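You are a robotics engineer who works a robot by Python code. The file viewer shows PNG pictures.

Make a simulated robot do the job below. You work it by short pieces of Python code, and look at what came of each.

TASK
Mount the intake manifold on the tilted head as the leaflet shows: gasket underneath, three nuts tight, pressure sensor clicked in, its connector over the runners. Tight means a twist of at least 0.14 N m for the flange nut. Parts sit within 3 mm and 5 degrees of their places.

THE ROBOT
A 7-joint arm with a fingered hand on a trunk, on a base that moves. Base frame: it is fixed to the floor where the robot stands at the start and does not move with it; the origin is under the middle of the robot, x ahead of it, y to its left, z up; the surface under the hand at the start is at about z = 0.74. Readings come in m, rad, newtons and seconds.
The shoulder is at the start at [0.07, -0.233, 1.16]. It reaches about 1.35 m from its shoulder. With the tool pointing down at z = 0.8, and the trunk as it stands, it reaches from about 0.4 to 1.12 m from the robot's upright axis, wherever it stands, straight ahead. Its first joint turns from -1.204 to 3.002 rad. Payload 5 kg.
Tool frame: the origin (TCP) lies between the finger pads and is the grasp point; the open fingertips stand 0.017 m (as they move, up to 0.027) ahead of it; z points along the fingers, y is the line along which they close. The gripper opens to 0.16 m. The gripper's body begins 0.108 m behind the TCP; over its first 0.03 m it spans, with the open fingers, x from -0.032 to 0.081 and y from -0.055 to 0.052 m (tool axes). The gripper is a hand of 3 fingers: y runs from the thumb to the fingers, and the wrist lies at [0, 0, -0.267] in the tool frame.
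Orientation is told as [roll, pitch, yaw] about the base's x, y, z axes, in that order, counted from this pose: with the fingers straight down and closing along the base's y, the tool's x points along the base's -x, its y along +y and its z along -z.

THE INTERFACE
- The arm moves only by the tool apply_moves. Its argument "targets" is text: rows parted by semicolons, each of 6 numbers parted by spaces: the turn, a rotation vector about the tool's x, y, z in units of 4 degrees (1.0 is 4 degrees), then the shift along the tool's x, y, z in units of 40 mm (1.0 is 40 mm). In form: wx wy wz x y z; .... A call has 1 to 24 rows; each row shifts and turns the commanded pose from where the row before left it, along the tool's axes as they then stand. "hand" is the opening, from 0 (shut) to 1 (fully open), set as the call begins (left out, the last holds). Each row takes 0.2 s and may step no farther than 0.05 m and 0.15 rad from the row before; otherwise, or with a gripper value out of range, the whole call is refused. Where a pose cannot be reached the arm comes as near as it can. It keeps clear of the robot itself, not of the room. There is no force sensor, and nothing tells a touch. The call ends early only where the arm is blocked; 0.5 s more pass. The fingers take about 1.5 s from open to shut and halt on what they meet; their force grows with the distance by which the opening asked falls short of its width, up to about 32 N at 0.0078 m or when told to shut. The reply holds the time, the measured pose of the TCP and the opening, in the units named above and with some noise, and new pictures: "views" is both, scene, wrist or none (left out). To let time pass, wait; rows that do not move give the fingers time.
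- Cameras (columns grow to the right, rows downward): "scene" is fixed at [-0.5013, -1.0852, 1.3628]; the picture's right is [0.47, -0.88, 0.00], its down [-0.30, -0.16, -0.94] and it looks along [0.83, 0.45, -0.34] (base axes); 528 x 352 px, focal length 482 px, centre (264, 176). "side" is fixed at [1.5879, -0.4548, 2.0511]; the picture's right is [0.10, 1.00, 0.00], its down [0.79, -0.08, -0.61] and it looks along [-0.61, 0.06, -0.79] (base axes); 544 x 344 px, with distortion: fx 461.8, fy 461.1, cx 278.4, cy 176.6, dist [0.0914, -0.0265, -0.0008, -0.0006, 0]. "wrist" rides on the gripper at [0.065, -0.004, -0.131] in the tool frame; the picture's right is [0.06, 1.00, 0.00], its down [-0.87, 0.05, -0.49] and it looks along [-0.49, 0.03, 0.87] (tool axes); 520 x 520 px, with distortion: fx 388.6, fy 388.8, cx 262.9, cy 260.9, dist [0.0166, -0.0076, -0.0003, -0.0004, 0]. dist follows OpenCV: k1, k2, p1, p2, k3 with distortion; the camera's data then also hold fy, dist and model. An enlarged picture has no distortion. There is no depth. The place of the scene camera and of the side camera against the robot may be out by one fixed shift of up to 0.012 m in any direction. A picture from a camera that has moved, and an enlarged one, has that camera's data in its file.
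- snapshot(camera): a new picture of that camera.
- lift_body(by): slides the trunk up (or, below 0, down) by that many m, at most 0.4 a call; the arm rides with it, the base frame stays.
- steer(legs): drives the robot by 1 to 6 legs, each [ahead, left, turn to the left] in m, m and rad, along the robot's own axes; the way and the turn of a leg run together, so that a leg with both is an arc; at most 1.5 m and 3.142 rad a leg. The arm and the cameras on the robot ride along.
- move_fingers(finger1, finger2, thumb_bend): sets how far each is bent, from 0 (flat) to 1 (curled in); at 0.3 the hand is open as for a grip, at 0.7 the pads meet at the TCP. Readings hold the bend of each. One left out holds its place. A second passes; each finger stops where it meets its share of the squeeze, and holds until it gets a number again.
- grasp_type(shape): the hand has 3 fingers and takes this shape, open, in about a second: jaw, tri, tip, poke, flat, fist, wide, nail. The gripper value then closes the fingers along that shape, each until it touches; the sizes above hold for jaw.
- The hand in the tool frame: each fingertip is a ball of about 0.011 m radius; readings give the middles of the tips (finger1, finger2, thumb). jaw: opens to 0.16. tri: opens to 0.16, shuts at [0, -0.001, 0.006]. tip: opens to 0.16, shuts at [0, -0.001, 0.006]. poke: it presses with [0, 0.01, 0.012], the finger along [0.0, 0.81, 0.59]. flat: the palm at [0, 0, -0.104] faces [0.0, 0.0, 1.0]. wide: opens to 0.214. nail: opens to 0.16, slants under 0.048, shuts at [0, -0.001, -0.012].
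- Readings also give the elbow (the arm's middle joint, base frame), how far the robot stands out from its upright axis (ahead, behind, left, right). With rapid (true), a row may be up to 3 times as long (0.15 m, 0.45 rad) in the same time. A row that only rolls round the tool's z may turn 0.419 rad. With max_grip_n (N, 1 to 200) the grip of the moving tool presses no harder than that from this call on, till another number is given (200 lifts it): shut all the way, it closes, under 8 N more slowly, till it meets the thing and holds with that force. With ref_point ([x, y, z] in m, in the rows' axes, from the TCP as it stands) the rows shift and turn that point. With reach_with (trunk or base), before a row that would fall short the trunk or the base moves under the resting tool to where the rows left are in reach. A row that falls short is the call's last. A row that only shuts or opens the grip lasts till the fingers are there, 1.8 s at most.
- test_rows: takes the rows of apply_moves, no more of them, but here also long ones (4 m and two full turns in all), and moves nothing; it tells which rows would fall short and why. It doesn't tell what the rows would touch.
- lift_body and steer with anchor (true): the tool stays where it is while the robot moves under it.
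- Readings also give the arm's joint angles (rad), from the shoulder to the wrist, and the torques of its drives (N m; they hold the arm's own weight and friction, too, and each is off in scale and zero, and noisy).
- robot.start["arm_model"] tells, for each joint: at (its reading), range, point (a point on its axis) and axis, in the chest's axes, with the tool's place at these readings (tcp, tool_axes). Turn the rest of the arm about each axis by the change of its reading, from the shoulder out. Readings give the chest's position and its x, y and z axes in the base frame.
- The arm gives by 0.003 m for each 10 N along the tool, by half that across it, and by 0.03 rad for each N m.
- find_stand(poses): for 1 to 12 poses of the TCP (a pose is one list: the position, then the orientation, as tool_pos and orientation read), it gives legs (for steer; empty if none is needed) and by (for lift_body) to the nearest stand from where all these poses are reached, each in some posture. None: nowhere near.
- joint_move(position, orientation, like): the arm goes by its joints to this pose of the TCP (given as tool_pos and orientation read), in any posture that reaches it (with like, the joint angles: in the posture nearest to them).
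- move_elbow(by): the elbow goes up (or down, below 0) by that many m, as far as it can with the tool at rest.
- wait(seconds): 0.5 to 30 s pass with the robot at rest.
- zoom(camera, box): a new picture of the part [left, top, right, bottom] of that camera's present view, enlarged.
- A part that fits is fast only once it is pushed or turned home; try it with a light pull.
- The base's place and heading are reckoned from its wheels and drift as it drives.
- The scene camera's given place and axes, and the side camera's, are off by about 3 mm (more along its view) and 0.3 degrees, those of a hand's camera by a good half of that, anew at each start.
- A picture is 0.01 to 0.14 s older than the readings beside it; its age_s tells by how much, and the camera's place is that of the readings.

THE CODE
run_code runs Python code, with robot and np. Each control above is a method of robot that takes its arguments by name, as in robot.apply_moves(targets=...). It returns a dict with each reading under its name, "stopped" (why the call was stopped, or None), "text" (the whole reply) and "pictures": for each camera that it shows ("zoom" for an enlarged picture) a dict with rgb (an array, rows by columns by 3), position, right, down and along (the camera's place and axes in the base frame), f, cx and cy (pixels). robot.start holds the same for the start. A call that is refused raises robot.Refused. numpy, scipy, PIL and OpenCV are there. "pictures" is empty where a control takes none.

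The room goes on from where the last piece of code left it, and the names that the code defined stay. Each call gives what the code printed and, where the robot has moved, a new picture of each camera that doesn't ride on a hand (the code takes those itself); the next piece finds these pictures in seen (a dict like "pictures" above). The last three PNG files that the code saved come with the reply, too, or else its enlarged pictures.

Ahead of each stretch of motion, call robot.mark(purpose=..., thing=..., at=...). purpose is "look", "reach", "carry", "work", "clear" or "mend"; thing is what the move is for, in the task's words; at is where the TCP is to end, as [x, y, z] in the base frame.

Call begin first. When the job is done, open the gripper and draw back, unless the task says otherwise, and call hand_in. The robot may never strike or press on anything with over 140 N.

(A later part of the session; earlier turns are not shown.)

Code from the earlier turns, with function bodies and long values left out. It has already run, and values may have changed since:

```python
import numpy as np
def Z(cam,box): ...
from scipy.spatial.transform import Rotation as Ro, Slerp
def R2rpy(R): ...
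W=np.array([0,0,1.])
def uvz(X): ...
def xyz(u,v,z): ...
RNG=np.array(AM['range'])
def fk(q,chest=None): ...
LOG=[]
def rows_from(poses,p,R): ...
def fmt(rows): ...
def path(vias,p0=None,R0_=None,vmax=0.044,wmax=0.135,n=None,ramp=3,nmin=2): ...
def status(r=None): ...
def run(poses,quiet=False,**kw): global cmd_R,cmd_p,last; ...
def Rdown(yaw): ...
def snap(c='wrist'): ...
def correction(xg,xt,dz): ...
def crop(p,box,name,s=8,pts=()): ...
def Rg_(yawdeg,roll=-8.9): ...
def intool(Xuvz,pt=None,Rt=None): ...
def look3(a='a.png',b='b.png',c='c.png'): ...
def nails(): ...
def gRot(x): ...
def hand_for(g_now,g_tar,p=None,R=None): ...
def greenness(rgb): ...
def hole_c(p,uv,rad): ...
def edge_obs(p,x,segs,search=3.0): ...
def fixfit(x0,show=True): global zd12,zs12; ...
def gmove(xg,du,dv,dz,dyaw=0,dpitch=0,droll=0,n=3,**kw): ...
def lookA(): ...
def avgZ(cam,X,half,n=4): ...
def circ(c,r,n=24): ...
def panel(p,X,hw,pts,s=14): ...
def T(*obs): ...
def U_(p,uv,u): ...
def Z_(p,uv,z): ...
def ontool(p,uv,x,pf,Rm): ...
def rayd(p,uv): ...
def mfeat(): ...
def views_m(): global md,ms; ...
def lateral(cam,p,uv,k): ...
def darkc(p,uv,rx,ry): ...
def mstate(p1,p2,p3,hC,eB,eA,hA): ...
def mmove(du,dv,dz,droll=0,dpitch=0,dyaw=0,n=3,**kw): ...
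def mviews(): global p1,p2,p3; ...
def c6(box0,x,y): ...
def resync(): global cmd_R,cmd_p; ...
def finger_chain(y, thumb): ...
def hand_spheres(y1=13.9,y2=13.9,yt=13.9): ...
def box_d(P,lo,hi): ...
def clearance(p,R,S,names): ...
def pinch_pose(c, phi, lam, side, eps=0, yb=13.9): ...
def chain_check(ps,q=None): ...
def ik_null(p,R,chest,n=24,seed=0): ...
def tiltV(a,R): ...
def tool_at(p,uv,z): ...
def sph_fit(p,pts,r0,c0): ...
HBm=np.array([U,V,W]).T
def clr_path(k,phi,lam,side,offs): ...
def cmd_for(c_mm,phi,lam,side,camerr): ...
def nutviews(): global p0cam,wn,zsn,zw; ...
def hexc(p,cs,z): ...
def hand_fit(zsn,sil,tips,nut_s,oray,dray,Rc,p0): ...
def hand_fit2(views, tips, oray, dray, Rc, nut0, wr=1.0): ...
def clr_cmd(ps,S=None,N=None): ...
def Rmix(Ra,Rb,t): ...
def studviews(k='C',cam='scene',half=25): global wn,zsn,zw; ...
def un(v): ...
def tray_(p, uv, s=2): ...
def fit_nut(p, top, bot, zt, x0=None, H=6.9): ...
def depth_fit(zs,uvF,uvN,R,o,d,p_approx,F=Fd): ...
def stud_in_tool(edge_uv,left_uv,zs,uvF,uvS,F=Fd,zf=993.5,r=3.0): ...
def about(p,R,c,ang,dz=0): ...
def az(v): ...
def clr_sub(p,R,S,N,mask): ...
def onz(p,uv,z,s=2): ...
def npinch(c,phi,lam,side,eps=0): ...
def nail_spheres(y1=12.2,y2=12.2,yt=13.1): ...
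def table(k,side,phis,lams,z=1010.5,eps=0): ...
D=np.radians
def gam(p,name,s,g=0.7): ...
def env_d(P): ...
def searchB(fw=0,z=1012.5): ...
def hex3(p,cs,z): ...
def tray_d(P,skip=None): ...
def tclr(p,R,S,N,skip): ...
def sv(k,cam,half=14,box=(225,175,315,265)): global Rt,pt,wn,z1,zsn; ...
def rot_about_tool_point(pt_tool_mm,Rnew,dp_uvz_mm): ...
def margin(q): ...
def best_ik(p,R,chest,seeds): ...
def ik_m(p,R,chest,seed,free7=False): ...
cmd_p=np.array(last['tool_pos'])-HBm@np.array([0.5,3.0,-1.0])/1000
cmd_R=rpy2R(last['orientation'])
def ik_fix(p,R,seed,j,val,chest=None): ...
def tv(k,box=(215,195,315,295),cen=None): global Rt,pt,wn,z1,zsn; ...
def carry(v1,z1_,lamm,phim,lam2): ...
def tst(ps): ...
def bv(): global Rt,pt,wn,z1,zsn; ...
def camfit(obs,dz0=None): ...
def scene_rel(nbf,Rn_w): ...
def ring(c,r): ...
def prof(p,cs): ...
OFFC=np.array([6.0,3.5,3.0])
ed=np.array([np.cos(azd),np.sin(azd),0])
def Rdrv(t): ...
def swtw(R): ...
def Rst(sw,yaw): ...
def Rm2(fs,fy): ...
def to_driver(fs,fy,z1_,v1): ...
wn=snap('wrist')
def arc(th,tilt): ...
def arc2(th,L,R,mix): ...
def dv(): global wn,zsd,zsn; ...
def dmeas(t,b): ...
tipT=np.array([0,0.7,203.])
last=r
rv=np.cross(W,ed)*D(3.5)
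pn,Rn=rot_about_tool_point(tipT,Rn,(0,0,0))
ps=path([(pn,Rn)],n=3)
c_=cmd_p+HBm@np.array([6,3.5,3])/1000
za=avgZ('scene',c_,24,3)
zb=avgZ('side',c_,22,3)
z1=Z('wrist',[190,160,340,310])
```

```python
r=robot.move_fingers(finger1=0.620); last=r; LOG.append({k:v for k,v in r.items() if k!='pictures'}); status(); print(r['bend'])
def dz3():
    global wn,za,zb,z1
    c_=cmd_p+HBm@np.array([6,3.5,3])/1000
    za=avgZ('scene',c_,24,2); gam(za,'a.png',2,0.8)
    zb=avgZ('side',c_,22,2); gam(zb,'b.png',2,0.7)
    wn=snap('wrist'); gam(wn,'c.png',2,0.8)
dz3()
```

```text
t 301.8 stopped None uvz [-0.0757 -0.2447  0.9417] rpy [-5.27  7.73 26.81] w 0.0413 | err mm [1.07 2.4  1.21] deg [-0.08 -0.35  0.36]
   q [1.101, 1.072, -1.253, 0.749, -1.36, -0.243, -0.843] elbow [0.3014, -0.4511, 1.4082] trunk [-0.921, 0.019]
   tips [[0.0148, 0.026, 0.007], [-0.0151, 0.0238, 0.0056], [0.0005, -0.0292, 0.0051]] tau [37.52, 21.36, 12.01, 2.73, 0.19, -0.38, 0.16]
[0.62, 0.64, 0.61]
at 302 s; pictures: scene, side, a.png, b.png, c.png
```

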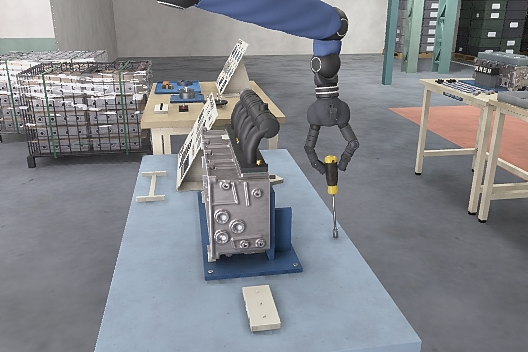

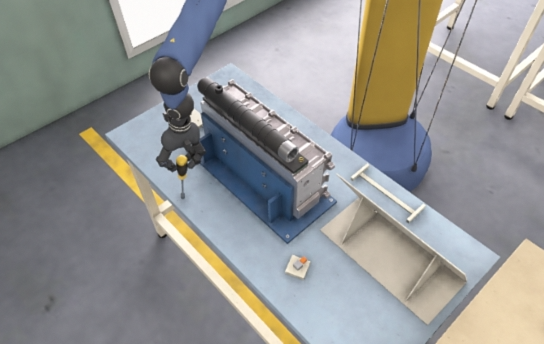

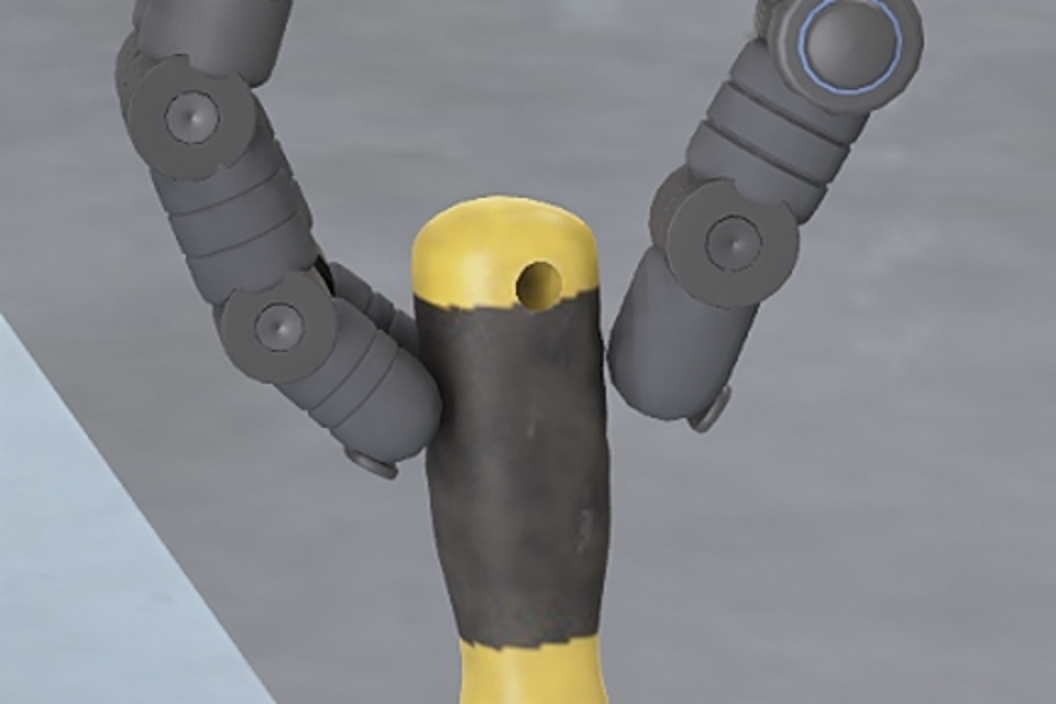

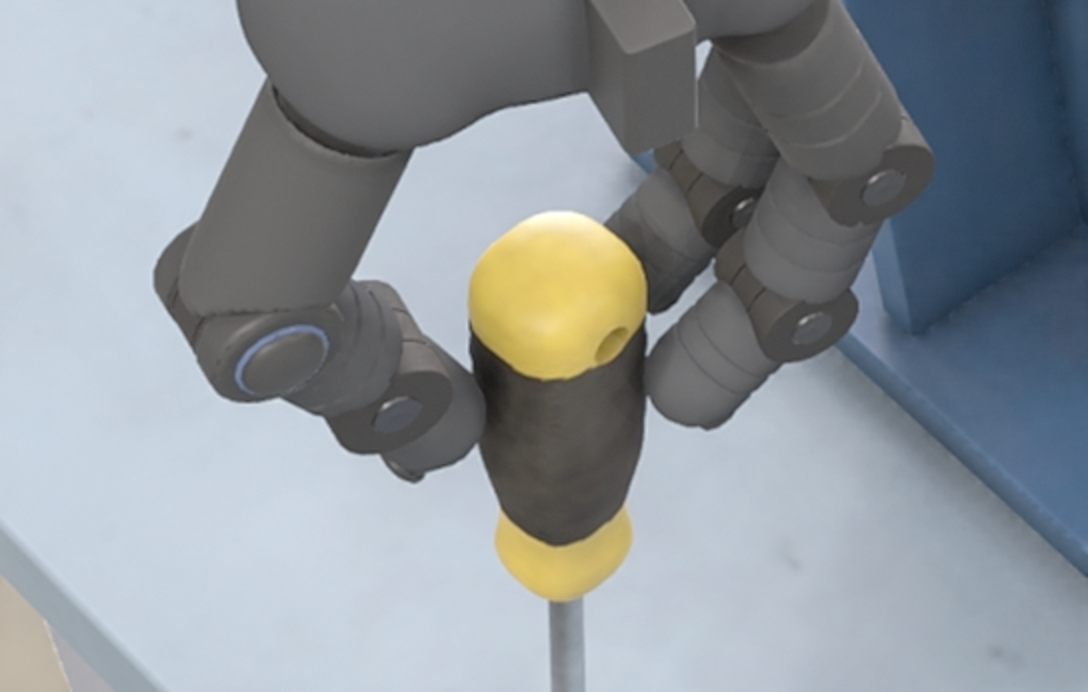

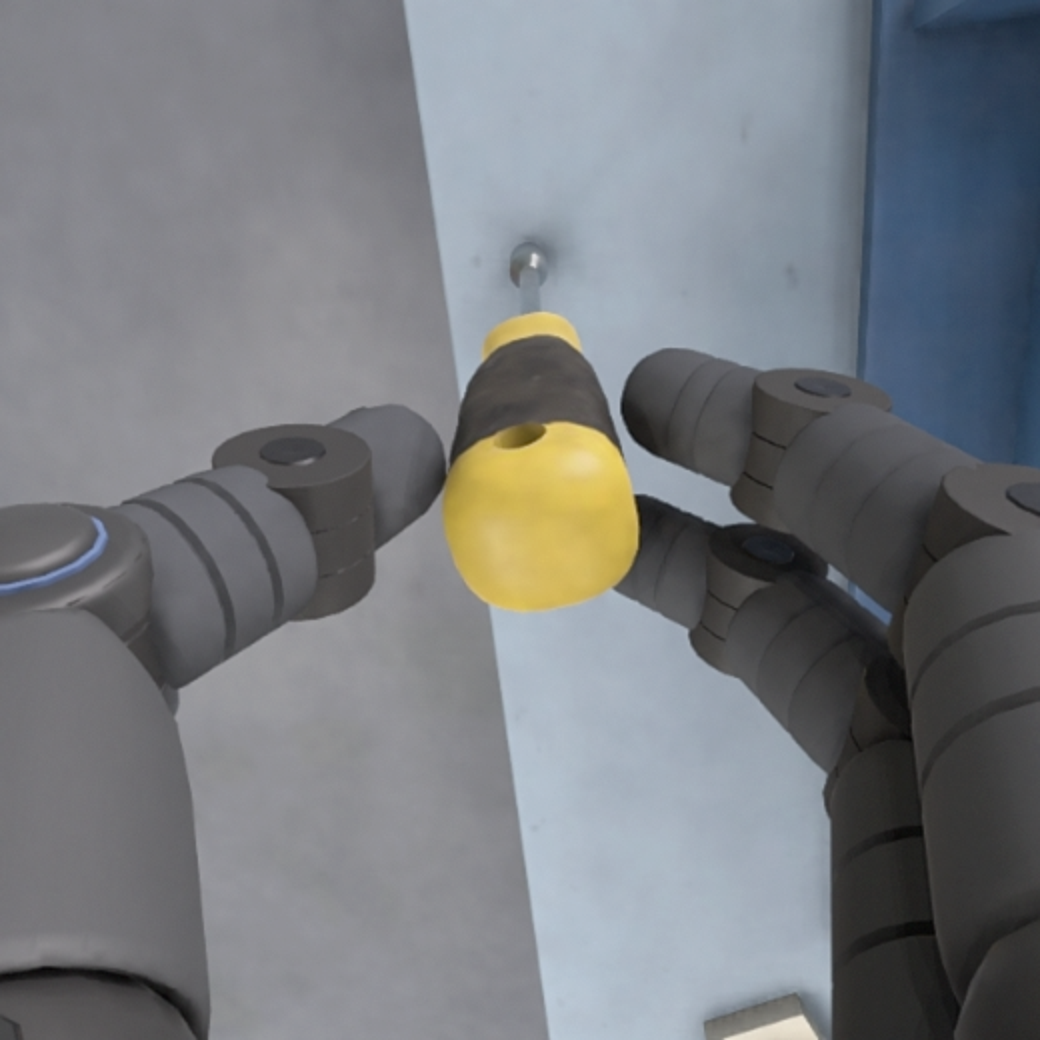

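```python
r=robot.move_fingers(finger2=0.623); last=r; LOG.append({k:v for k,v in r.items() if k!='pictures'}); status(); print(r['bend'])
dz3()
```

```text
t 302.7 stopped None uvz [-0.0758 -0.2446  0.9417] rpy [-5.27  7.73 26.81] w 0.042 | err mm [0.99 2.46 1.21] deg [-0.08 -0.35  0.36]
   q [1.101, 1.072, -1.253, 0.749, -1.36, -0.243, -0.843] elbow [0.3014, -0.4511, 1.4082] trunk [-0.921, 0.019]
   tips [[0.0148, 0.026, 0.007], [-0.0149, 0.0271, 0.007], [0.0005, -0.0292, 0.0051]] tau [38.51, 21.12, 12.98, 2.23, 0.22, -0.48, 0.02]
[0.62, 0.62, 0.61]
at 303 s; pictures: scene, side, a.png, b.png, c.png
```

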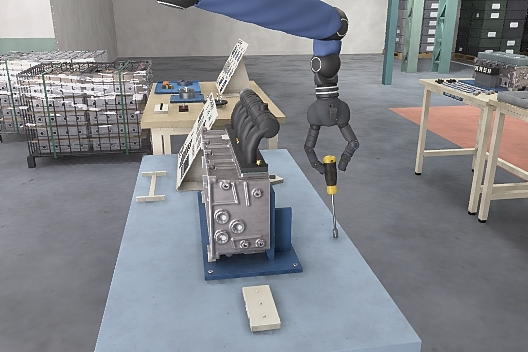

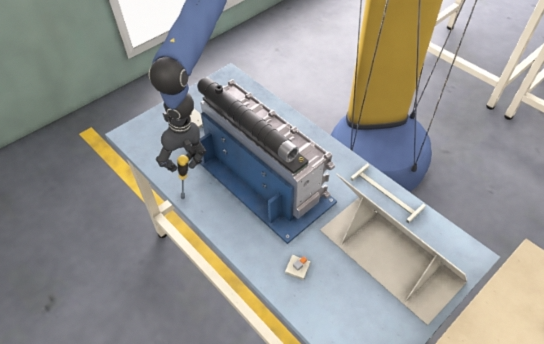

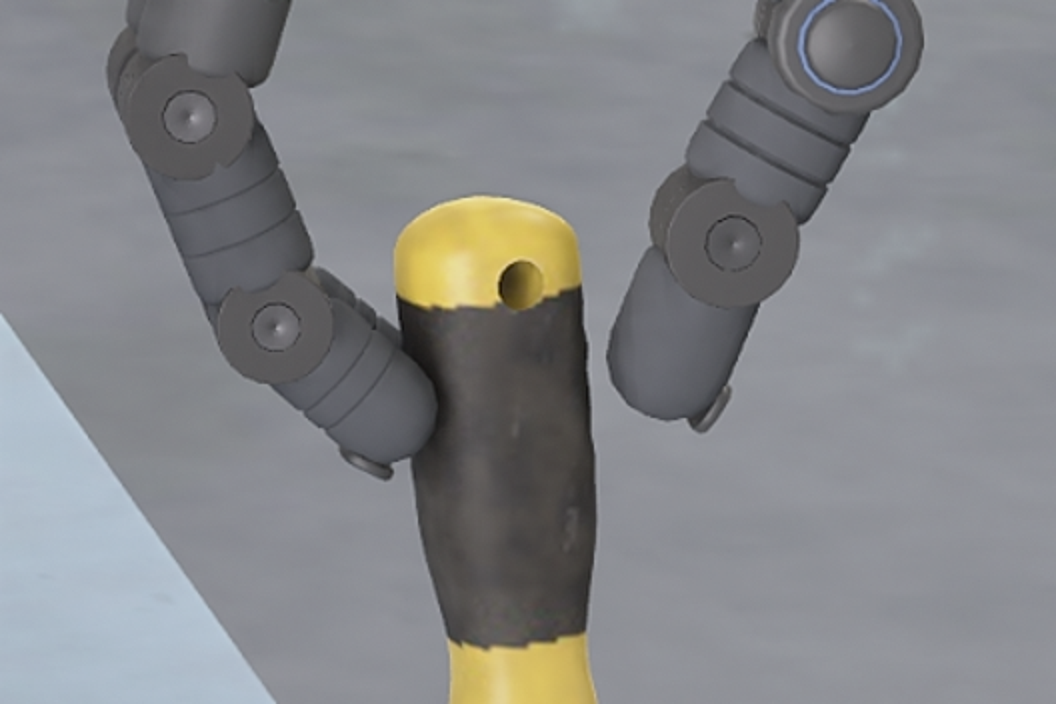

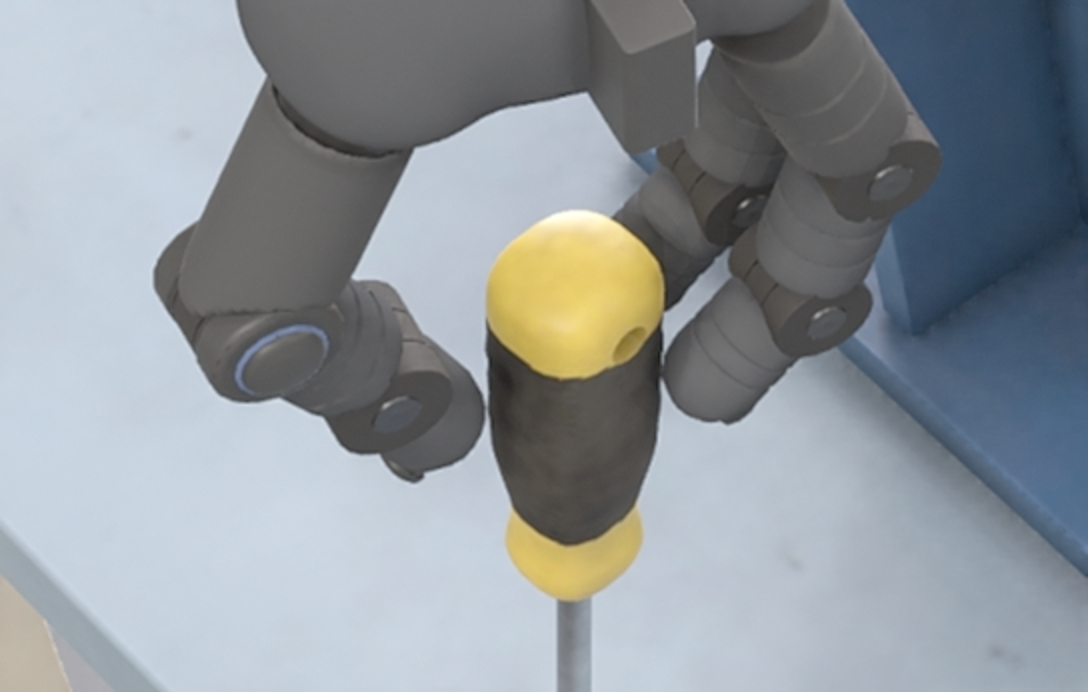

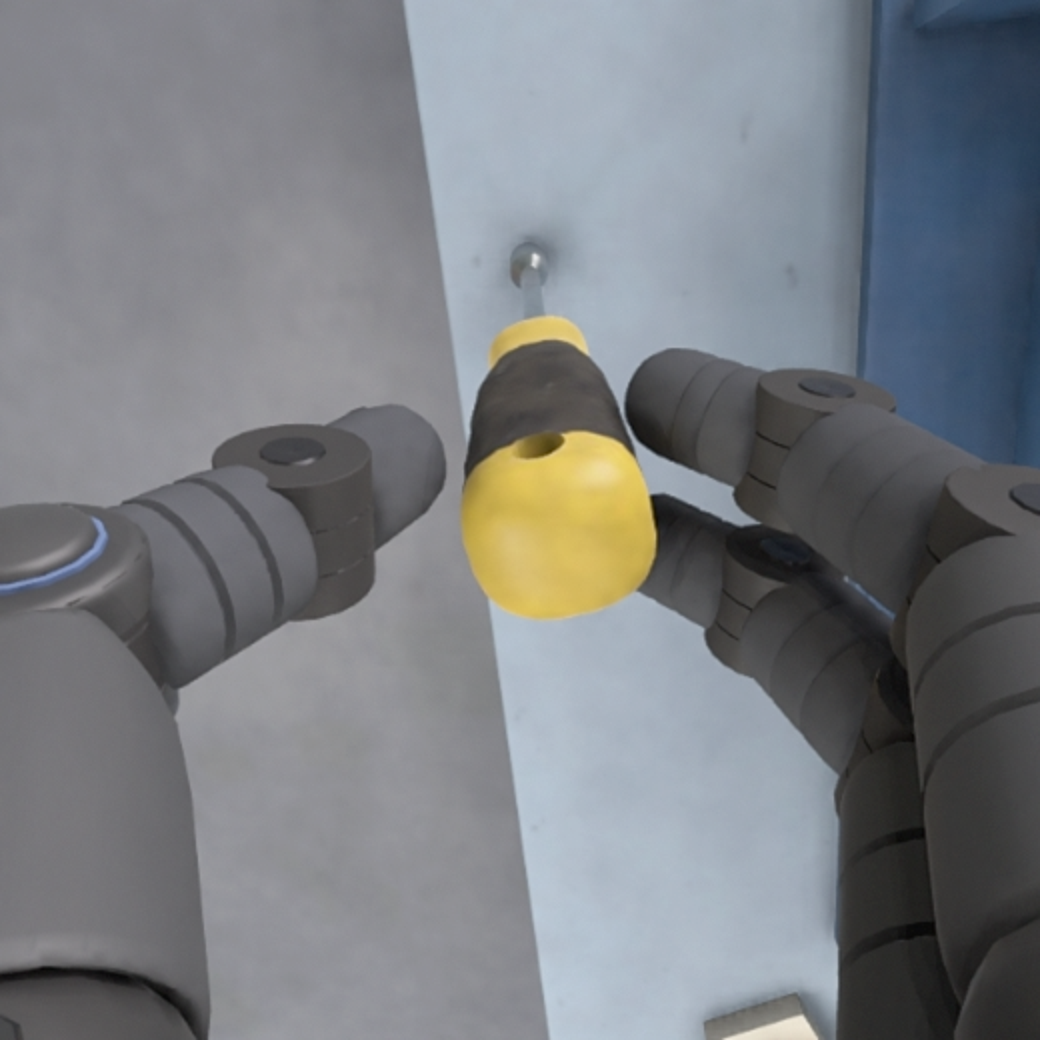

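```python
run([(cmd_p,cmd_R)],hand=0,max_grip_n=10); print(last['shape'],last['bend'])
dz3()
```

```text
t 303.4 stopped None uvz [-0.0756 -0.2446  0.9422] rpy [-5.27  7.73 26.81] w 0.0243 | err mm [1.13 2.48 1.71] deg [-0.08 -0.35  0.36]
   q [1.101, 1.073, -1.253, 0.75, -1.361, -0.243, -0.841] elbow [0.3014, -0.4511, 1.4082] trunk [-0.921, 0.019]
   tips [[0.0148, 0.0231, 0.007], [-0.015, 0.023, 0.007], [-0.0003, -0.027, 0.0041]] tau [37.33, 21.62, 13.53, 0.28, 0.22, -0.39, 0.08]
jaw [0.64, 0.64, 0.63]
at 303 s; pictures: scene, side, a.png, b.png, c.png
```

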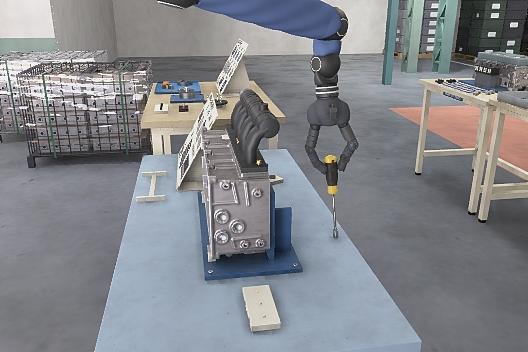

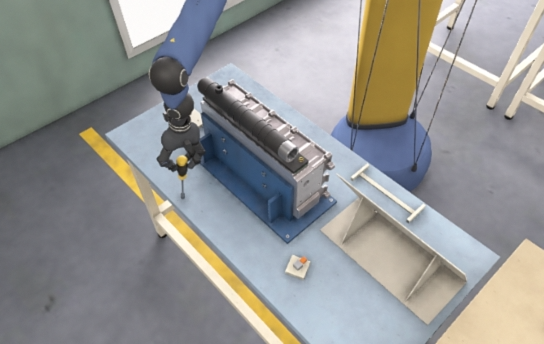

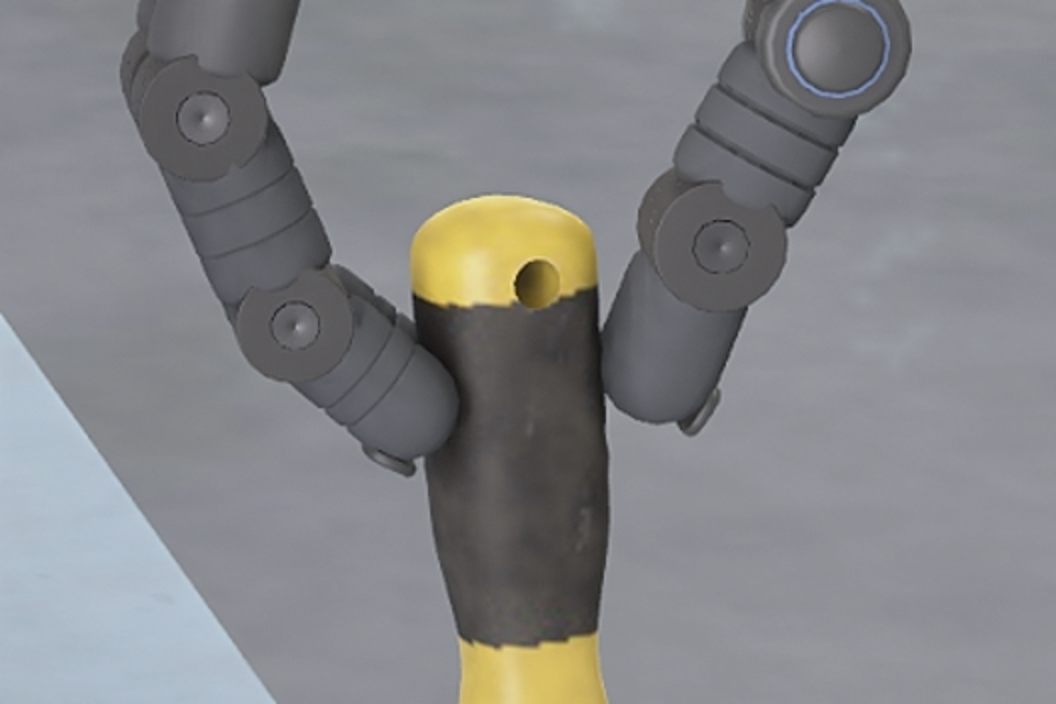

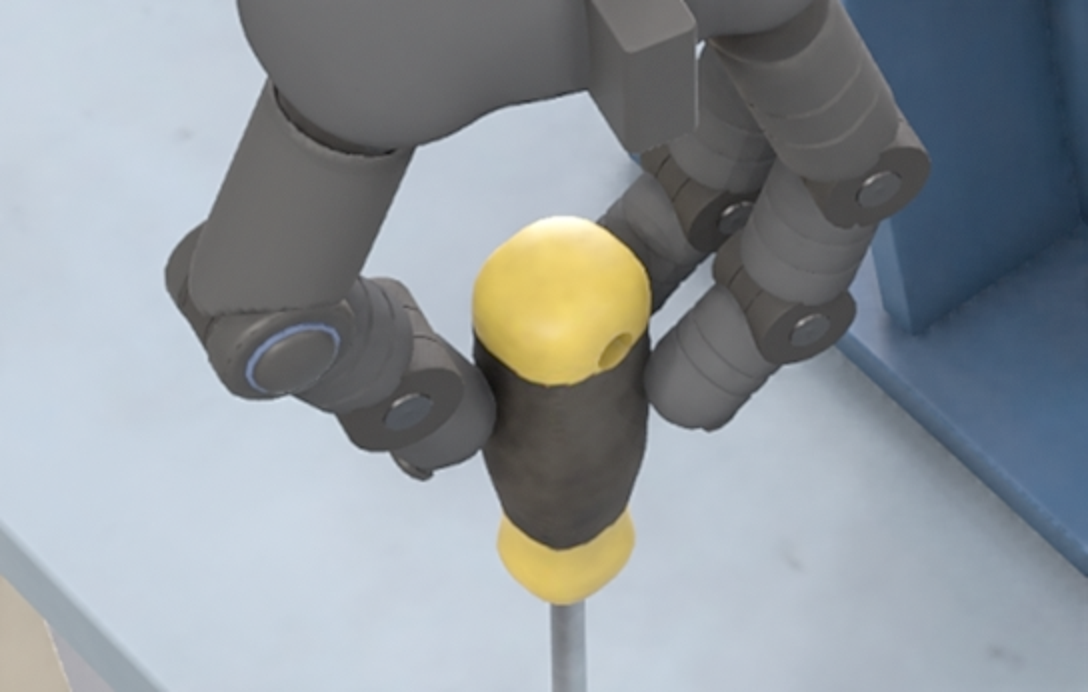

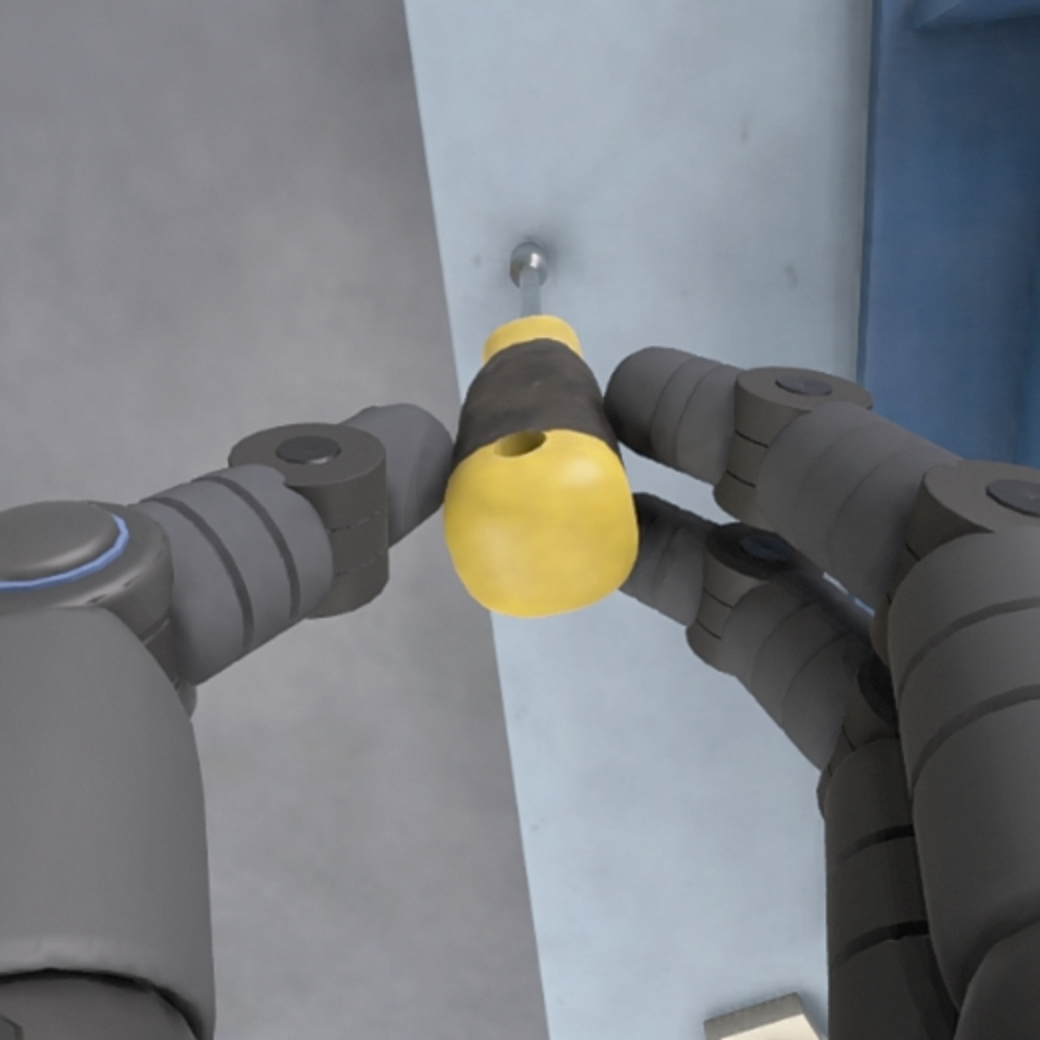

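```python
qn=np.array(last['joint angles'])
print(np.round(np.array(fk(qn)[2]),3))
for nm,uv_,zz in (('B',(0,0),1.21),('B hi',(0,0),1.34),('over',(-30,-53),1.345),('pre',(-55,-130),1.32),('A',(205,0),1.21),('C',(-197,-26),1.21)):
    p_=xyz((uv_[0]-6)/1000,(uv_[1]-3.5)/1000,zz)
    res=[]
    for seed in ([-0.47,2.13,0.01,1.82,-0.95,0.35,0.36],qn,[0.8,1.5,-1.2,1.6,-1.3,0,0],[0.3,2.0,-0.8,1.7,-1.1,0,0]):
        m,q=ik_m(p_,Rdown(D(30)),last,np.array(seed,float),free7=True)
        res.append((round(m,2),np.round(q,2)))
    print(nm); [print('   ',r_) for r_ in res]
```

```text
[[ 0.034  0.109  1.533]
 [ 0.033  0.021  1.532]
 [ 0.104 -0.128  1.495]
 [ 0.303 -0.457  1.405]
 [ 0.676 -0.636  1.306]
 [ 0.677 -0.629  1.212]
 [ 0.673 -0.637  1.158]]
B
    (np.float64(0.44), array([-0.44,  2.13, -0.02,  1.82, -0.95,  0.36,  0.35]))
    (np.float64(0.0), array([ 2.33,  1.36, -2.4 ,  1.76, -1.47,  0.13, -0.5 ]))
    (np.float64(0.0), array([ 2.33,  1.36, -2.4 ,  1.76, -1.47,  0.13, -0.5 ]))
    (np.float64(0.44), array([-0.44,  2.13, -0.01,  1.82, -0.95,  0.36,  0.42]))
B hi
    (np.float64(0.33), array([-0.27,  2.24, -0.06,  1.81, -1.04,  0.53,  0.32]))
    (np.float64(0.33), array([-0.27,  2.24, -0.06,  1.81, -1.04,  0.53,  0.32]))
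    (np.float64(0.33), array([-0.27,  2.24, -0.06,  1.81, -1.04,  0.53,  0.32]))
    (np.float64(0.33), array([-0.27,  2.24, -0.06,  1.81, -1.04,  0.53,  0.32]))
over
    (np.float64(0.32), array([-0.29,  2.24, -0.1 ,  1.68, -1.03,  0.58,  0.33]))
    (np.float64(0.32), array([-0.29,  2.24, -0.1 ,  1.68, -1.03,  0.58,  0.33]))
    (np.float64(0.32), array([-0.29,  2.24, -0.1 ,  1.68, -1.03,  0.58,  0.33]))
    (np.float64(0.32), array([-0.29,  2.24, -0.1 ,  1.68, -1.03,  0.58,  0.33]))
pre
    (np.float64(0.33), array([-0.44,  2.23, -0.1 ,  1.47, -0.99,  0.64,  0.36]))
    (np.float64(-0.27), array([ 2.48,  1.23, -2.57,  1.37, -1.47,  0.28, -1.26]))
    (np.float64(0.36), array([-0.44,  2.21, -0.06,  1.47, -1.04,  0.62,  0.75]))
    (np.float64(0.33), array([-0.44,  2.23, -0.1 ,  1.47, -0.99,  0.64,  0.36]))
A
    (np.float64(0.23), array([-0.84,  2.33,  0.39,  1.63, -0.95,  0.44,  0.44]))
    (np.float64(0.16), array([ 2.06,  1.  , -2.25,  1.57, -1.31,  0.25, -0.36]))
    (np.float64(0.16), array([ 2.06,  1.  , -2.25,  1.57, -1.31,  0.25, -0.35]))
    (np.float64(0.23), array([-0.84,  2.33,  0.39,  1.63, -0.95,  0.44,  0.44]))
C
    (np.float64(0.48), array([-0.02,  2.09, -0.56,  1.79, -0.91,  0.39,  0.19]))
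    (np.float64(0.37), array([ 0.12,  1.98, -0.54,  1.78, -1.09,  0.32, -0.16]))
    (np.float64(0.48), array([ 0.04,  2.05, -0.54,  1.79, -0.99,  0.36,  0.05]))
    (np.float64(0.48), array([-0.02,  2.09, -0.56,  1.79, -0.91,  0.39,  0.19]))
at 303 s; pictures: none, as the robot has not moved
```

```python
def P3(u,v,z): return xyz(u/1000,v/1000,z/1000)
y0=D(26.8)
def carry(yawB,zt=1345):
    vias=[(P3(-80,-243,985),Rmix(cmd_R,Rdown(y0),0.6)),(P3(-72,-225,1120),Rdown(y0)),(P3(-55,-165,1300),Rdown(y0+(yawB-y0)*0.3)),(P3(-28,-60,zt),Rdown(y0+(yawB-y0)*0.65)),(P3(-8,6,1325),Rdown(y0+(yawB-y0)*0.9)),(P3(-6,0,1250),Rdown(yawB))]
    return path(vias)
ps=carry(D(100)); print(len(ps))
r=robot.test_rows(targets=fmt(rows_from(ps[:24],cmd_p,cmd_R))); print(r['text']); print([k for k in r])
cc=chain_check(ps)
for (p_,R_),c in zip(ps,cc): print(np.round(uvz(p_)*1000),np.round(c,2))
```

```text
19
would fall short: row 10, 11, 12, 13 (row 10: joint 3, 5 at its end (1 is at the shoulder); short by 0.012 m and 0.035 rad; another posture of the arm reaches the last pose; with reach_with the robot looks for a place from which the rows are in reach)
fingertips at the last pose, as now bent (base frame): [[0.546, -0.448, 1.243], [0.541, -0.419, 1.243], [0.592, -0.425, 1.245]]
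['stopped', 'text', 'would fall short', 'fingertips at the last pose, as now bent (base frame)', 'pictures']
[ -78. -246.  950.] [ 1.11  1.06 -1.25  0.69 -1.36 -0.22 -0.88  0.  ]
[ -80. -244.  975.] [ 1.13  1.09 -1.23  0.73 -1.39 -0.18 -0.88  0.  ]
[ -79. -240. 1013.] [ 1.15  1.13 -1.2   0.78 -1.45 -0.17 -0.86  0.  ]
[ -77. -235. 1056.] [ 1.28  1.18 -1.35  0.86 -1.47 -0.09 -0.81  0.  ]
[ -74. -229. 1099.] [ 1.46  1.21 -1.57  0.93 -1.47  0.02 -0.76  0.  ]
[ -71. -221. 1141.] [ 1.66  1.23 -1.8   1.   -1.47  0.1  -0.75  0.  ]
[ -68. -212. 1183.] [ 1.88  1.23 -2.04  1.06 -1.47  0.17 -0.78  0.  ]
[ -65. -200. 1225.] [ 2.08  1.22 -2.25  1.13 -1.47  0.23 -0.81  0.  ]
[ -61. -186. 1265.] [ 2.26  1.2  -2.44  1.19 -1.47  0.29 -0.85  0.  ]
[ -55. -164. 1301.] [ 2.41  1.18 -2.57  1.27 -1.47  0.33 -0.9   0.  ]
[ -48. -138. 1320.] [ 2.47  1.2  -2.57  1.36 -1.47  0.3  -0.97  0.02]
[ -40. -104. 1336.] [ 2.52  1.22 -2.57  1.46 -1.47  0.28 -1.02  0.03]
[ -31.  -70. 1344.] [ 2.55  1.24 -2.57  1.55 -1.47  0.28 -1.08  0.05]
[ -22.  -37. 1343.] [ 2.57  1.25 -2.57  1.64 -1.47  0.27 -1.13  0.05]
[ -12.   -4. 1335.] [ 2.58  1.25 -2.57  1.73 -1.47  0.26 -1.18  0.05]
[  -7.    6. 1314.] [ 2.57  1.27 -2.57  1.76 -1.47  0.25 -1.28  0.04]
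[  -6.    4. 1279.] [ 2.54  1.29 -2.57  1.77 -1.47  0.21 -1.35  0.02]
[  -6.    1. 1257.] [ 2.52  1.31 -2.57  1.77 -1.47  0.19 -1.38  0.01]
[  -6.    0. 1250.] [ 2.52  1.31 -2.57  1.77 -1.47  0.19 -1.39  0.  ]
at 303 s; pictures: scene, side
```

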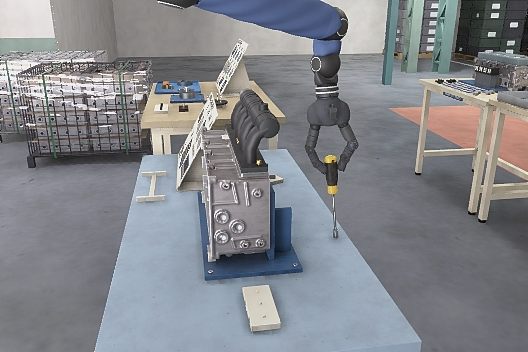

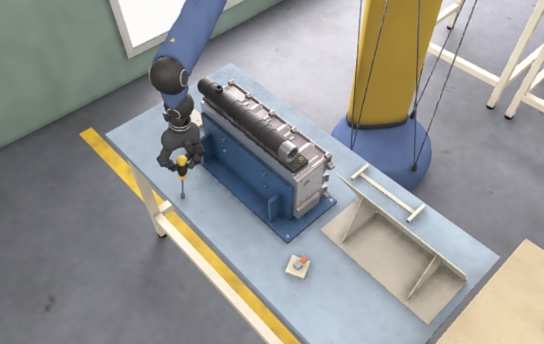

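```python
def jsim(qa,qb,n=13):
    for t in np.linspace(0,1,n):
        q=qa+(qb-qa)*t; p_,R_,pts=fk(q); tip=p_+R_[:,2]*0.203
        P=np.array([uvz(p_+R_[:,2]*s)*1000+OFFC for s in np.linspace(0,0.203,15)])
        e=env_d(P); k=min(e,key=lambda k:e[k].min())
        print(round(t,2),'tcp',np.round(uvz(p_)*1000),'tip',np.round(uvz(tip)*1000),'tilt',round(np.degrees(np.arccos(-R_[2,2])),1),k,round(e[k].min()),'elbow',np.round(pts[3],2))
pl=P3(-80,-243,1010); Rl=Rdown(y0)
ps=path([(P3(-80,-245,965),Rmix(cmd_R,Rl,0.35)),(pl,Rl)]); print(len(ps),tst(ps)); qa=chain_check(ps)[-1][:7]; print(qa)
for pe in (P3(-55,-150,1350),P3(-20,-20,1360)):
    m,qb=ik_m(pe,Rdown(0),last,np.array([-0.44,2.2,-0.1,1.5,-1,0.6,0.3]),free7=True)
    qb[6]=-2.0; print(m,qb,np.degrees(R2rpy(fk(qb)[1])))
    jsim(qa,qb)
```

```text
5 every row is in reach
[ 1.1489  1.1293 -1.1913  0.7373 -1.4347 -0.1171 -0.9086]
0.29516473488609796 [-0.4591  2.2705 -0.0931  1.4085 -1.0092  0.7056 -2.    ] [ -0.002    0.0004 124.9666]
code240:6: RuntimeWarning: invalid value encountered in arccos
  print(round(t,2),'tcp',np.round(uvz(p_)*1000),'tip',np.round(uvz(tip)*1000),'tilt',round(np.degrees(np.arccos(-R_[2,2])),1),k,round(e[k].min()),'elbow',np.round(pts[3],2))
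0.0 tcp [ -80. -243. 1010.] tip [ -80. -243.  807.] tilt nan plenum 174 elbow [ 0.28 -0.47  1.43]
0.08 tcp [-150. -231.  993.] tip [-142. -228.  790.] tilt 2.4 plate 163 elbow [ 0.23 -0.5   1.43]
0.17 tcp [-218. -223.  995.] tip [-203. -221.  793.] tilt 4.0 plate 156 elbow [ 0.17 -0.52  1.44]
0.25 tcp [-278. -219. 1016.] tip [-260. -221.  814.] tilt 5.2 plate 165 elbow [ 0.13 -0.53  1.46]
0.33 tcp [-328. -218. 1052.] tip [-308. -226.  851.] tilt 6.2 plate 190 elbow [ 0.09 -0.54  1.49]
0.42 tcp [-363. -220. 1102.] tip [-341. -235.  900.] tilt 7.3 pad 216 elbow [ 0.06 -0.54  1.54]
0.5 tcp [-378. -224. 1158.] tip [-357. -246.  958.] tilt 8.5 pad 233 elbow [ 0.04 -0.54  1.59]
0.58 tcp [-372. -227. 1218.] tip [-352. -255. 1017.] tilt 9.4 plenum 240 elbow [ 0.04 -0.53  1.64]
0.67 tcp [-343. -229. 1273.] tip [-325. -259. 1073.] tilt 9.8 plenum 225 elbow [ 0.05 -0.52  1.69]
0.75 tcp [-292. -225. 1319.] tip [-277. -254. 1118.] tilt 9.3 plenum 198 elbow [ 0.08 -0.5   1.74]
0.83 tcp [-224. -213. 1349.] tip [-212. -237. 1148.] tilt 7.6 plenum 167 elbow [ 0.12 -0.48  1.78]
0.92 tcp [-142. -189. 1360.] tip [-135. -203. 1157.] tilt 4.5 plenum 138 elbow [ 0.17 -0.45  1.82]
1.0 tcp [ -55. -150. 1350.] tip [ -55. -150. 1147.] tilt nan plenum 86 elbow [ 0.22 -0.41  1.84]
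0.3112828290112164 [-0.2463  2.2543 -0.0861  1.7629 -1.0509  0.5701 -2.    ] [ -0.0019   0.0007 137.4472]
0.0 tcp [ -80. -243. 1010.] tip [ -80. -243.  807.] tilt nan plenum 174 elbow [ 0.28 -0.47  1.43]
0.08 tcp [-131. -232. 1004.] tip [-121. -231.  801.] tilt 2.7 plate 166 elbow [ 0.23 -0.5   1.43]
0.17 tcp [-179. -224. 1014.] tip [-161. -226.  812.] tilt 5.0 plenum 156 elbow [ 0.18 -0.52  1.44]
0.25 tcp [-221. -219. 1039.] tip [-197. -225.  838.] tilt 7.0 plenum 147 elbow [ 0.13 -0.53  1.46]
0.33 tcp [-254. -214. 1077.] tip [-226. -226.  876.] tilt 8.6 plenum 150 elbow [ 0.09 -0.54  1.5 ]
0.42 tcp [-274. -209. 1125.] tip [-244. -227.  925.] tilt 10.1 plenum 156 elbow [ 0.06 -0.54  1.54]
0.5 tcp [-279. -202. 1178.] tip [-248. -226.  979.] tilt 11.1 plenum 154 elbow [ 0.04 -0.54  1.58]
0.58 tcp [-267. -192. 1232.] tip [-237. -220. 1033.] tilt 11.7 plenum 144 elbow [ 0.03 -0.53  1.64]
0.67 tcp [-239. -176. 1281.] tip [-210. -205. 1082.] tilt 11.6 plenum 124 elbow [ 0.03 -0.52  1.69]
0.75 tcp [-196. -153. 1322.] tip [-170. -179. 1123.] tilt 10.5 plenum 102 elbow [ 0.04 -0.5   1.74]
0.83 tcp [-142. -120. 1350.] tip [-121. -141. 1149.] tilt 8.3 boss 78 elbow [ 0.07 -0.48  1.79]
0.92 tcp [ -81.  -76. 1363.] tip [ -69.  -88. 1161.] tilt 4.8 boss 47 elbow [ 0.11 -0.45  1.83]
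1.0 tcp [ -20.  -20. 1360.] tip [ -20.  -20. 1157.] tilt nan plenum 55 elbow [ 0.15 -0.42  1.86]
at 303 s; pictures: scene, side
```

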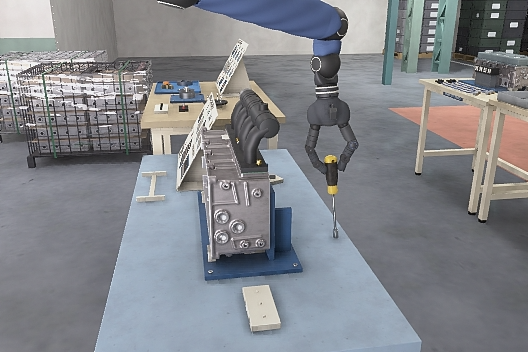

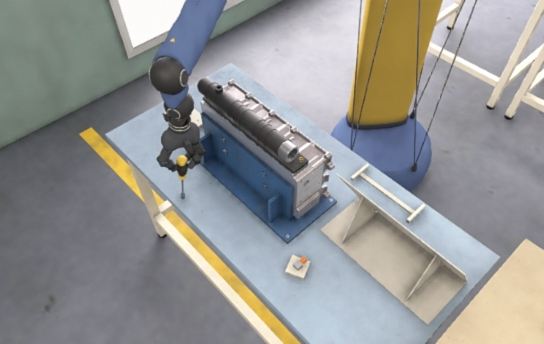

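```python
def drv_clr(ps):
    out=[]
    for p_,R_ in ps:
        P=np.array([uvz(p_+R_[:,2]*s)*1000+OFFC for s in np.linspace(0,0.203,21)])
        rr=np.where(np.linspace(0,203,21)<85,16,np.where(np.linspace(0,203,21)<180,4,7.5))
        e=env_d(P); k=min(e,key=lambda k:(e[k]-rr).min()); out.append((k,round((e[k]-rr).min())))
    return out
def cand(vs,yawB):
    n=len(vs); vias=[]
    for i,v in enumerate(vs):
        f=(i+1)/n
        R_=Rdown(y0+(yawB-y0)*f)
        if i==0: R_=Rmix(cmd_R,Rdown(y0),0.5)
        vias.append((P3(*v),R_))
    return path(vias)
C={'a':[(-88,-243,975),(-200,-200,1090),(-270,-110,1220),(-235,-10,1255),(-110,25,1255),(-6,0,1245)],
   'b':[(-88,-243,975),(-230,-220,1060),(-310,-150,1180),(-260,-10,1255),(-110,25,1255),(-6,0,1245)],
   'c':[(-88,-243,975),(-200,-215,1050),(-260,-190,1200),(-180,-130,1340),(-50,-20,1350),(-6,0,1250)]}
for k,vs in C.items():
    ps=cand(vs,D(140)); cc=chain_check(ps)
    print(k,len(ps),tst(ps[:23]+[(P3(-6,0,1380),ps[-1][1])]), min(c[1] for c in drv_clr(ps)))
    for (p_,R_),c in list(zip(ps,cc))[1::2]: print('  ',np.round(uvz(p_)*1000),np.round(c,2))
```

```text
a 21 would fall short: row 9, 10, 11, 12, 13, 14, 15, 16, 17, 18, 19, 20, 21, 22 14
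   [ -87. -243.  973.] [ 1.12  1.1  -1.23  0.74 -1.39 -0.18 -0.89  0.  ]
   [-126. -231. 1022.] [ 1.13  1.23 -1.22  0.89 -1.43 -0.13 -1.09  0.  ]
   [-176. -213. 1063.] [ 1.13  1.35 -1.21  1.01 -1.46 -0.06 -1.34  0.  ]
   [-220. -186. 1119.] [ 1.52  1.47 -1.63  1.15 -1.47  0.04 -1.53  0.  ]
   [-259. -145. 1186.] [ 2.43  1.48 -2.57  1.2  -1.47  0.12 -1.66  0.04]
   [-265.  -79. 1235.] [ 2.43  1.48 -2.57  1.26 -1.47  0.14 -1.81  0.12]
   [-233.   -8. 1255.] [ 2.46  1.49 -2.57  1.49 -1.47  0.11 -1.84  0.16]
   [-152.   21. 1255.] [ 2.49  1.45 -2.57  1.7  -1.47  0.11 -1.82  0.12]
   [ -67.   21. 1253.] [ 2.52  1.39 -2.57  1.79 -1.47  0.14 -1.93  0.06]
   [ -13.    3. 1246.] [ 2.52  1.33 -2.57  1.78 -1.47  0.18 -2.07  0.01]
b 23 would fall short: row 10, 11, 12, 13, 14, 15, 16, 17, 18, 19, 20, 21, 22, 2 14
   [ -87. -243.  973.] [ 1.12  1.1  -1.23  0.73 -1.39 -0.18 -0.88  0.  ]
   [-132. -236. 1010.] [ 1.12  1.22 -1.22  0.85 -1.41 -0.12 -1.11  0.  ]
   [-194. -228. 1037.] [ 1.11  1.32 -1.23  0.92 -1.41 -0.05 -1.39  0.  ]
   [-250. -212. 1081.] [ 1.13  1.43 -1.23  0.99 -1.45  0.   -1.65  0.  ]
   [-297. -179. 1143.] [-0.24  1.75 -0.14  1.22 -1.26  0.29 -1.65  0.  ]
   [-307. -123. 1202.] [ 0.13  1.91 -0.58  1.45 -1.16  0.38 -1.69  0.  ]
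   [-286.  -51. 1241.] [ 0.27  2.03 -0.71  1.69 -1.12  0.38 -1.69  0.  ]
   [-231.    4. 1255.] [ 0.28  2.06 -0.66  1.86 -1.12  0.35 -1.74  0.  ]
   [-149.   22. 1255.] [ 0.13  2.02 -0.43  1.92 -1.16  0.32 -1.76  0.  ]
   [ -66.   20. 1253.] [-0.16  2.04 -0.15  1.9  -1.12  0.34 -1.85  0.  ]
   [ -12.    3. 1246.] [-0.36  2.11 -0.01  1.84 -1.04  0.37 -1.96  0.  ]
c 24 would fall short: row 11, 12, 13, 14, 15, 16, 17, 18, 19, 20, 21, 22, 23, 2 16
   [ -87. -243.  973.] [ 1.12  1.1  -1.23  0.73 -1.39 -0.18 -0.88  0.  ]
   [-125. -234. 1006.] [ 1.11  1.21 -1.22  0.86 -1.41 -0.12 -1.09  0.  ]
   [-173. -223. 1028.] [ 1.1   1.31 -1.23  0.94 -1.4  -0.05 -1.36  0.  ]
   [-217. -210. 1074.] [ 1.13  1.4  -1.23  1.01 -1.45 -0.02 -1.61  0.  ]
   [-251. -199. 1151.] [ 2.03  1.47 -2.17  1.1  -1.47  0.1  -1.73  0.  ]
   [-255. -182. 1232.] [ 2.41  1.4  -2.57  1.09 -1.47  0.19 -1.89  0.04]
   [-221. -158. 1305.] [ 2.47  1.36 -2.57  1.14 -1.47  0.21 -1.95  0.09]
   [-163. -116. 1343.] [ 2.54  1.34 -2.57  1.31 -1.47  0.21 -1.95  0.1 ]
   [-101.  -59. 1348.] [ 2.57  1.32 -2.57  1.53 -1.47  0.22 -1.87  0.1 ]
   [ -40.  -14. 1345.] [ 2.59  1.28 -2.57  1.69 -1.47  0.25 -1.89  0.07]
   [ -12.   -1. 1277.] [ 2.54  1.3  -2.57  1.76 -1.47  0.21 -2.04  0.02]
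   [  -6.    0. 1250.] [ 2.52  1.31 -2.57  1.77 -1.47  0.19 -2.09  0.  ]
at 303 s; pictures: scene, side
```

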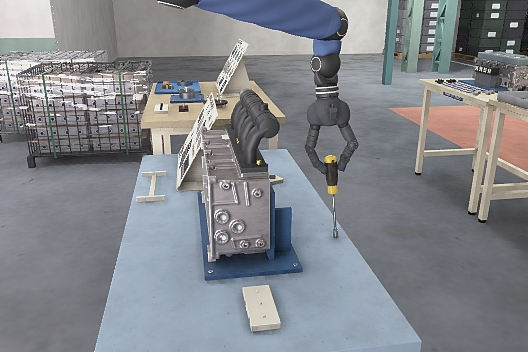

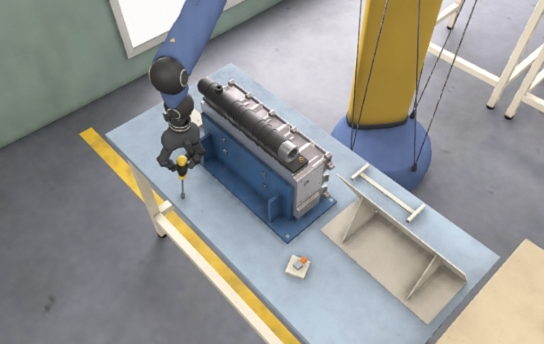

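```python
C={'d':[(-90,-243,975),(-220,-225,1010),(-320,-160,1070),(-305,-50,1200),(-230,15,1255),(-110,25,1255),(-6,0,1245)],
   'e':[(-90,-243,975),(-220,-225,1000),(-315,-150,1030),(-315,-50,1150),(-240,15,1250),(-110,25,1255),(-6,0,1245)],
   'f':[(-90,-243,975),(-220,-225,1020),(-310,-170,1090),(-300,-70,1210),(-220,15,1255),(-110,25,1255),(-6,0,1245)]}
for k,vs in C.items():
    ps=cand(vs,D(140)); cc=chain_check(ps)
    r=robot.test_rows(targets=fmt(rows_from(ps[:23]+[(P3(-6,0,1380),ps[-1][1])],cmd_p,cmd_R)))
    print(k,len(ps),r['text'][:230], min(c[1] for c in drv_clr(ps)))
    for (p_,R_),c in list(zip(ps,cc))[1::2]: print('  ',np.round(uvz(p_)*1000),np.round(c,2))
```

```text
d 23 every row is in reach
fingertips at the last pose, as now bent (base frame): [[0.562, -0.457, 1.374], [0.539, -0.437, 1.374], [0.583, -0.409, 1.376]] 13
   [ -88. -243.  973.] [ 1.12  1.1  -1.23  0.74 -1.39 -0.18 -0.88  0.  ]
   [-139. -236.  993.] [ 1.09  1.21 -1.23  0.83 -1.38 -0.1  -1.13  0.  ]
   [-206. -228. 1006.] [ 1.06  1.31 -1.25  0.88 -1.36 -0.   -1.44  0.  ]
   [-279. -200. 1034.] [ 1.03  1.46 -1.26  1.02 -1.34  0.07 -1.61  0.  ]
   [-320. -148. 1083.] [ 1.02  1.62 -1.27  1.26 -1.34  0.1  -1.71  0.  ]
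   [-314.  -94. 1150.] [ 1.05  1.74 -1.22  1.47 -1.42  0.09 -1.74  0.  ]
   [-298.  -36. 1213.] [ 0.96  1.84 -1.07  1.67 -1.47  0.14 -1.77  0.  ]
   [-240.   12. 1254.] [ 0.77  1.88 -0.84  1.84 -1.47  0.19 -1.79  0.  ]
   [-154.   24. 1255.] [ 0.44  1.81 -0.5   1.89 -1.47  0.19 -1.85  0.  ]
   [ -68.   20. 1253.] [-0.13  1.88 -0.    1.87 -1.35  0.24 -1.93  0.  ]
   [ -13.    3. 1246.] [-0.39  1.99  0.14  1.82 -1.21  0.31 -2.02  0.  ]
e 24 every row is in reach
fingertips at the last pose, as now bent (base frame): [[0.562, -0.457, 1.374], [0.539, -0.437, 1.374], [0.583, -0.409, 1.375]] 14
   [ -87. -244.  972.] [ 1.12  1.1  -1.23  0.74 -1.39 -0.18 -0.88  0.  ]
   [-136. -237.  988.] [ 1.09  1.2  -1.23  0.82 -1.38 -0.1  -1.12  0.  ]
   [-201. -229.  996.] [ 1.06  1.3  -1.25  0.87 -1.35 -0.   -1.41  0.  ]
   [-272. -199. 1011.] [ 1.    1.44 -1.27  1.02 -1.3   0.08 -1.59  0.  ]
   [-315. -138. 1039.] [ 0.96  1.62 -1.31  1.28 -1.24  0.12 -1.67  0.  ]
   [-315.  -83. 1103.] [ 0.98  1.74 -1.27  1.5  -1.3   0.11 -1.71  0.  ]
   [-311.  -35. 1172.] [ 1.01  1.84 -1.19  1.67 -1.39  0.12 -1.79  0.  ]
   [-270.    3. 1234.] [ 0.9   1.87 -0.99  1.8  -1.47  0.16 -1.81  0.  ]
   [-192.   21. 1253.] [ 0.63  1.84 -0.69  1.88 -1.47  0.19 -1.85  0.  ]
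   [-108.   25. 1255.] [ 0.16  1.79 -0.2   1.89 -1.47  0.19 -1.89  0.  ]
   [ -32.   10. 1249.] [-0.31  1.95  0.1   1.84 -1.26  0.28 -1.99  0.  ]
   [  -6.    0. 1245.] [-0.41  2.    0.16  1.81 -1.2   0.31 -2.03  0.  ]
f 23 every row is in reach
fingertips at the last pose, as now bent (base frame): [[0.562, -0.457, 1.373], [0.539, -0.438, 1.373], [0.583, -0.409, 1.375]] 14
   [ -88. -244.  972.] [ 1.12  1.1  -1.23  0.74 -1.39 -0.18 -0.88  0.  ]
   [-137. -237.  997.] [ 1.1   1.21 -1.23  0.83 -1.39 -0.1  -1.12  0.  ]
   [-203. -228. 1013.] [ 1.08  1.31 -1.24  0.89 -1.37 -0.01 -1.42  0.  ]
   [-272. -205. 1048.] [ 1.06  1.45 -1.25  1.01 -1.37  0.05 -1.62  0.  ]
   [-310. -160. 1103.] [ 1.06  1.6  -1.24  1.22 -1.4   0.07 -1.73  0.  ]
   [-306. -109. 1171.] [ 0.96  1.71 -1.08  1.43 -1.47  0.09 -1.76  0.  ]
   [-290.  -46. 1225.] [ 0.85  1.83 -0.95  1.65 -1.47  0.16 -1.79  0.  ]
   [-234.   10. 1254.] [ 0.75  1.87 -0.82  1.84 -1.47  0.19 -1.78  0.  ]
   [-151.   24. 1255.] [ 0.43  1.81 -0.48  1.89 -1.47  0.19 -1.85  0.  ]
   [ -66.   20. 1253.] [-0.14  1.88  0.01  1.87 -1.35  0.24 -1.93  0.  ]
   [ -13.    3. 1246.] [-0.39  1.99  0.15  1.82 -1.22  0.3  -2.02  0.  ]
at 303 s; pictures: scene, side
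```

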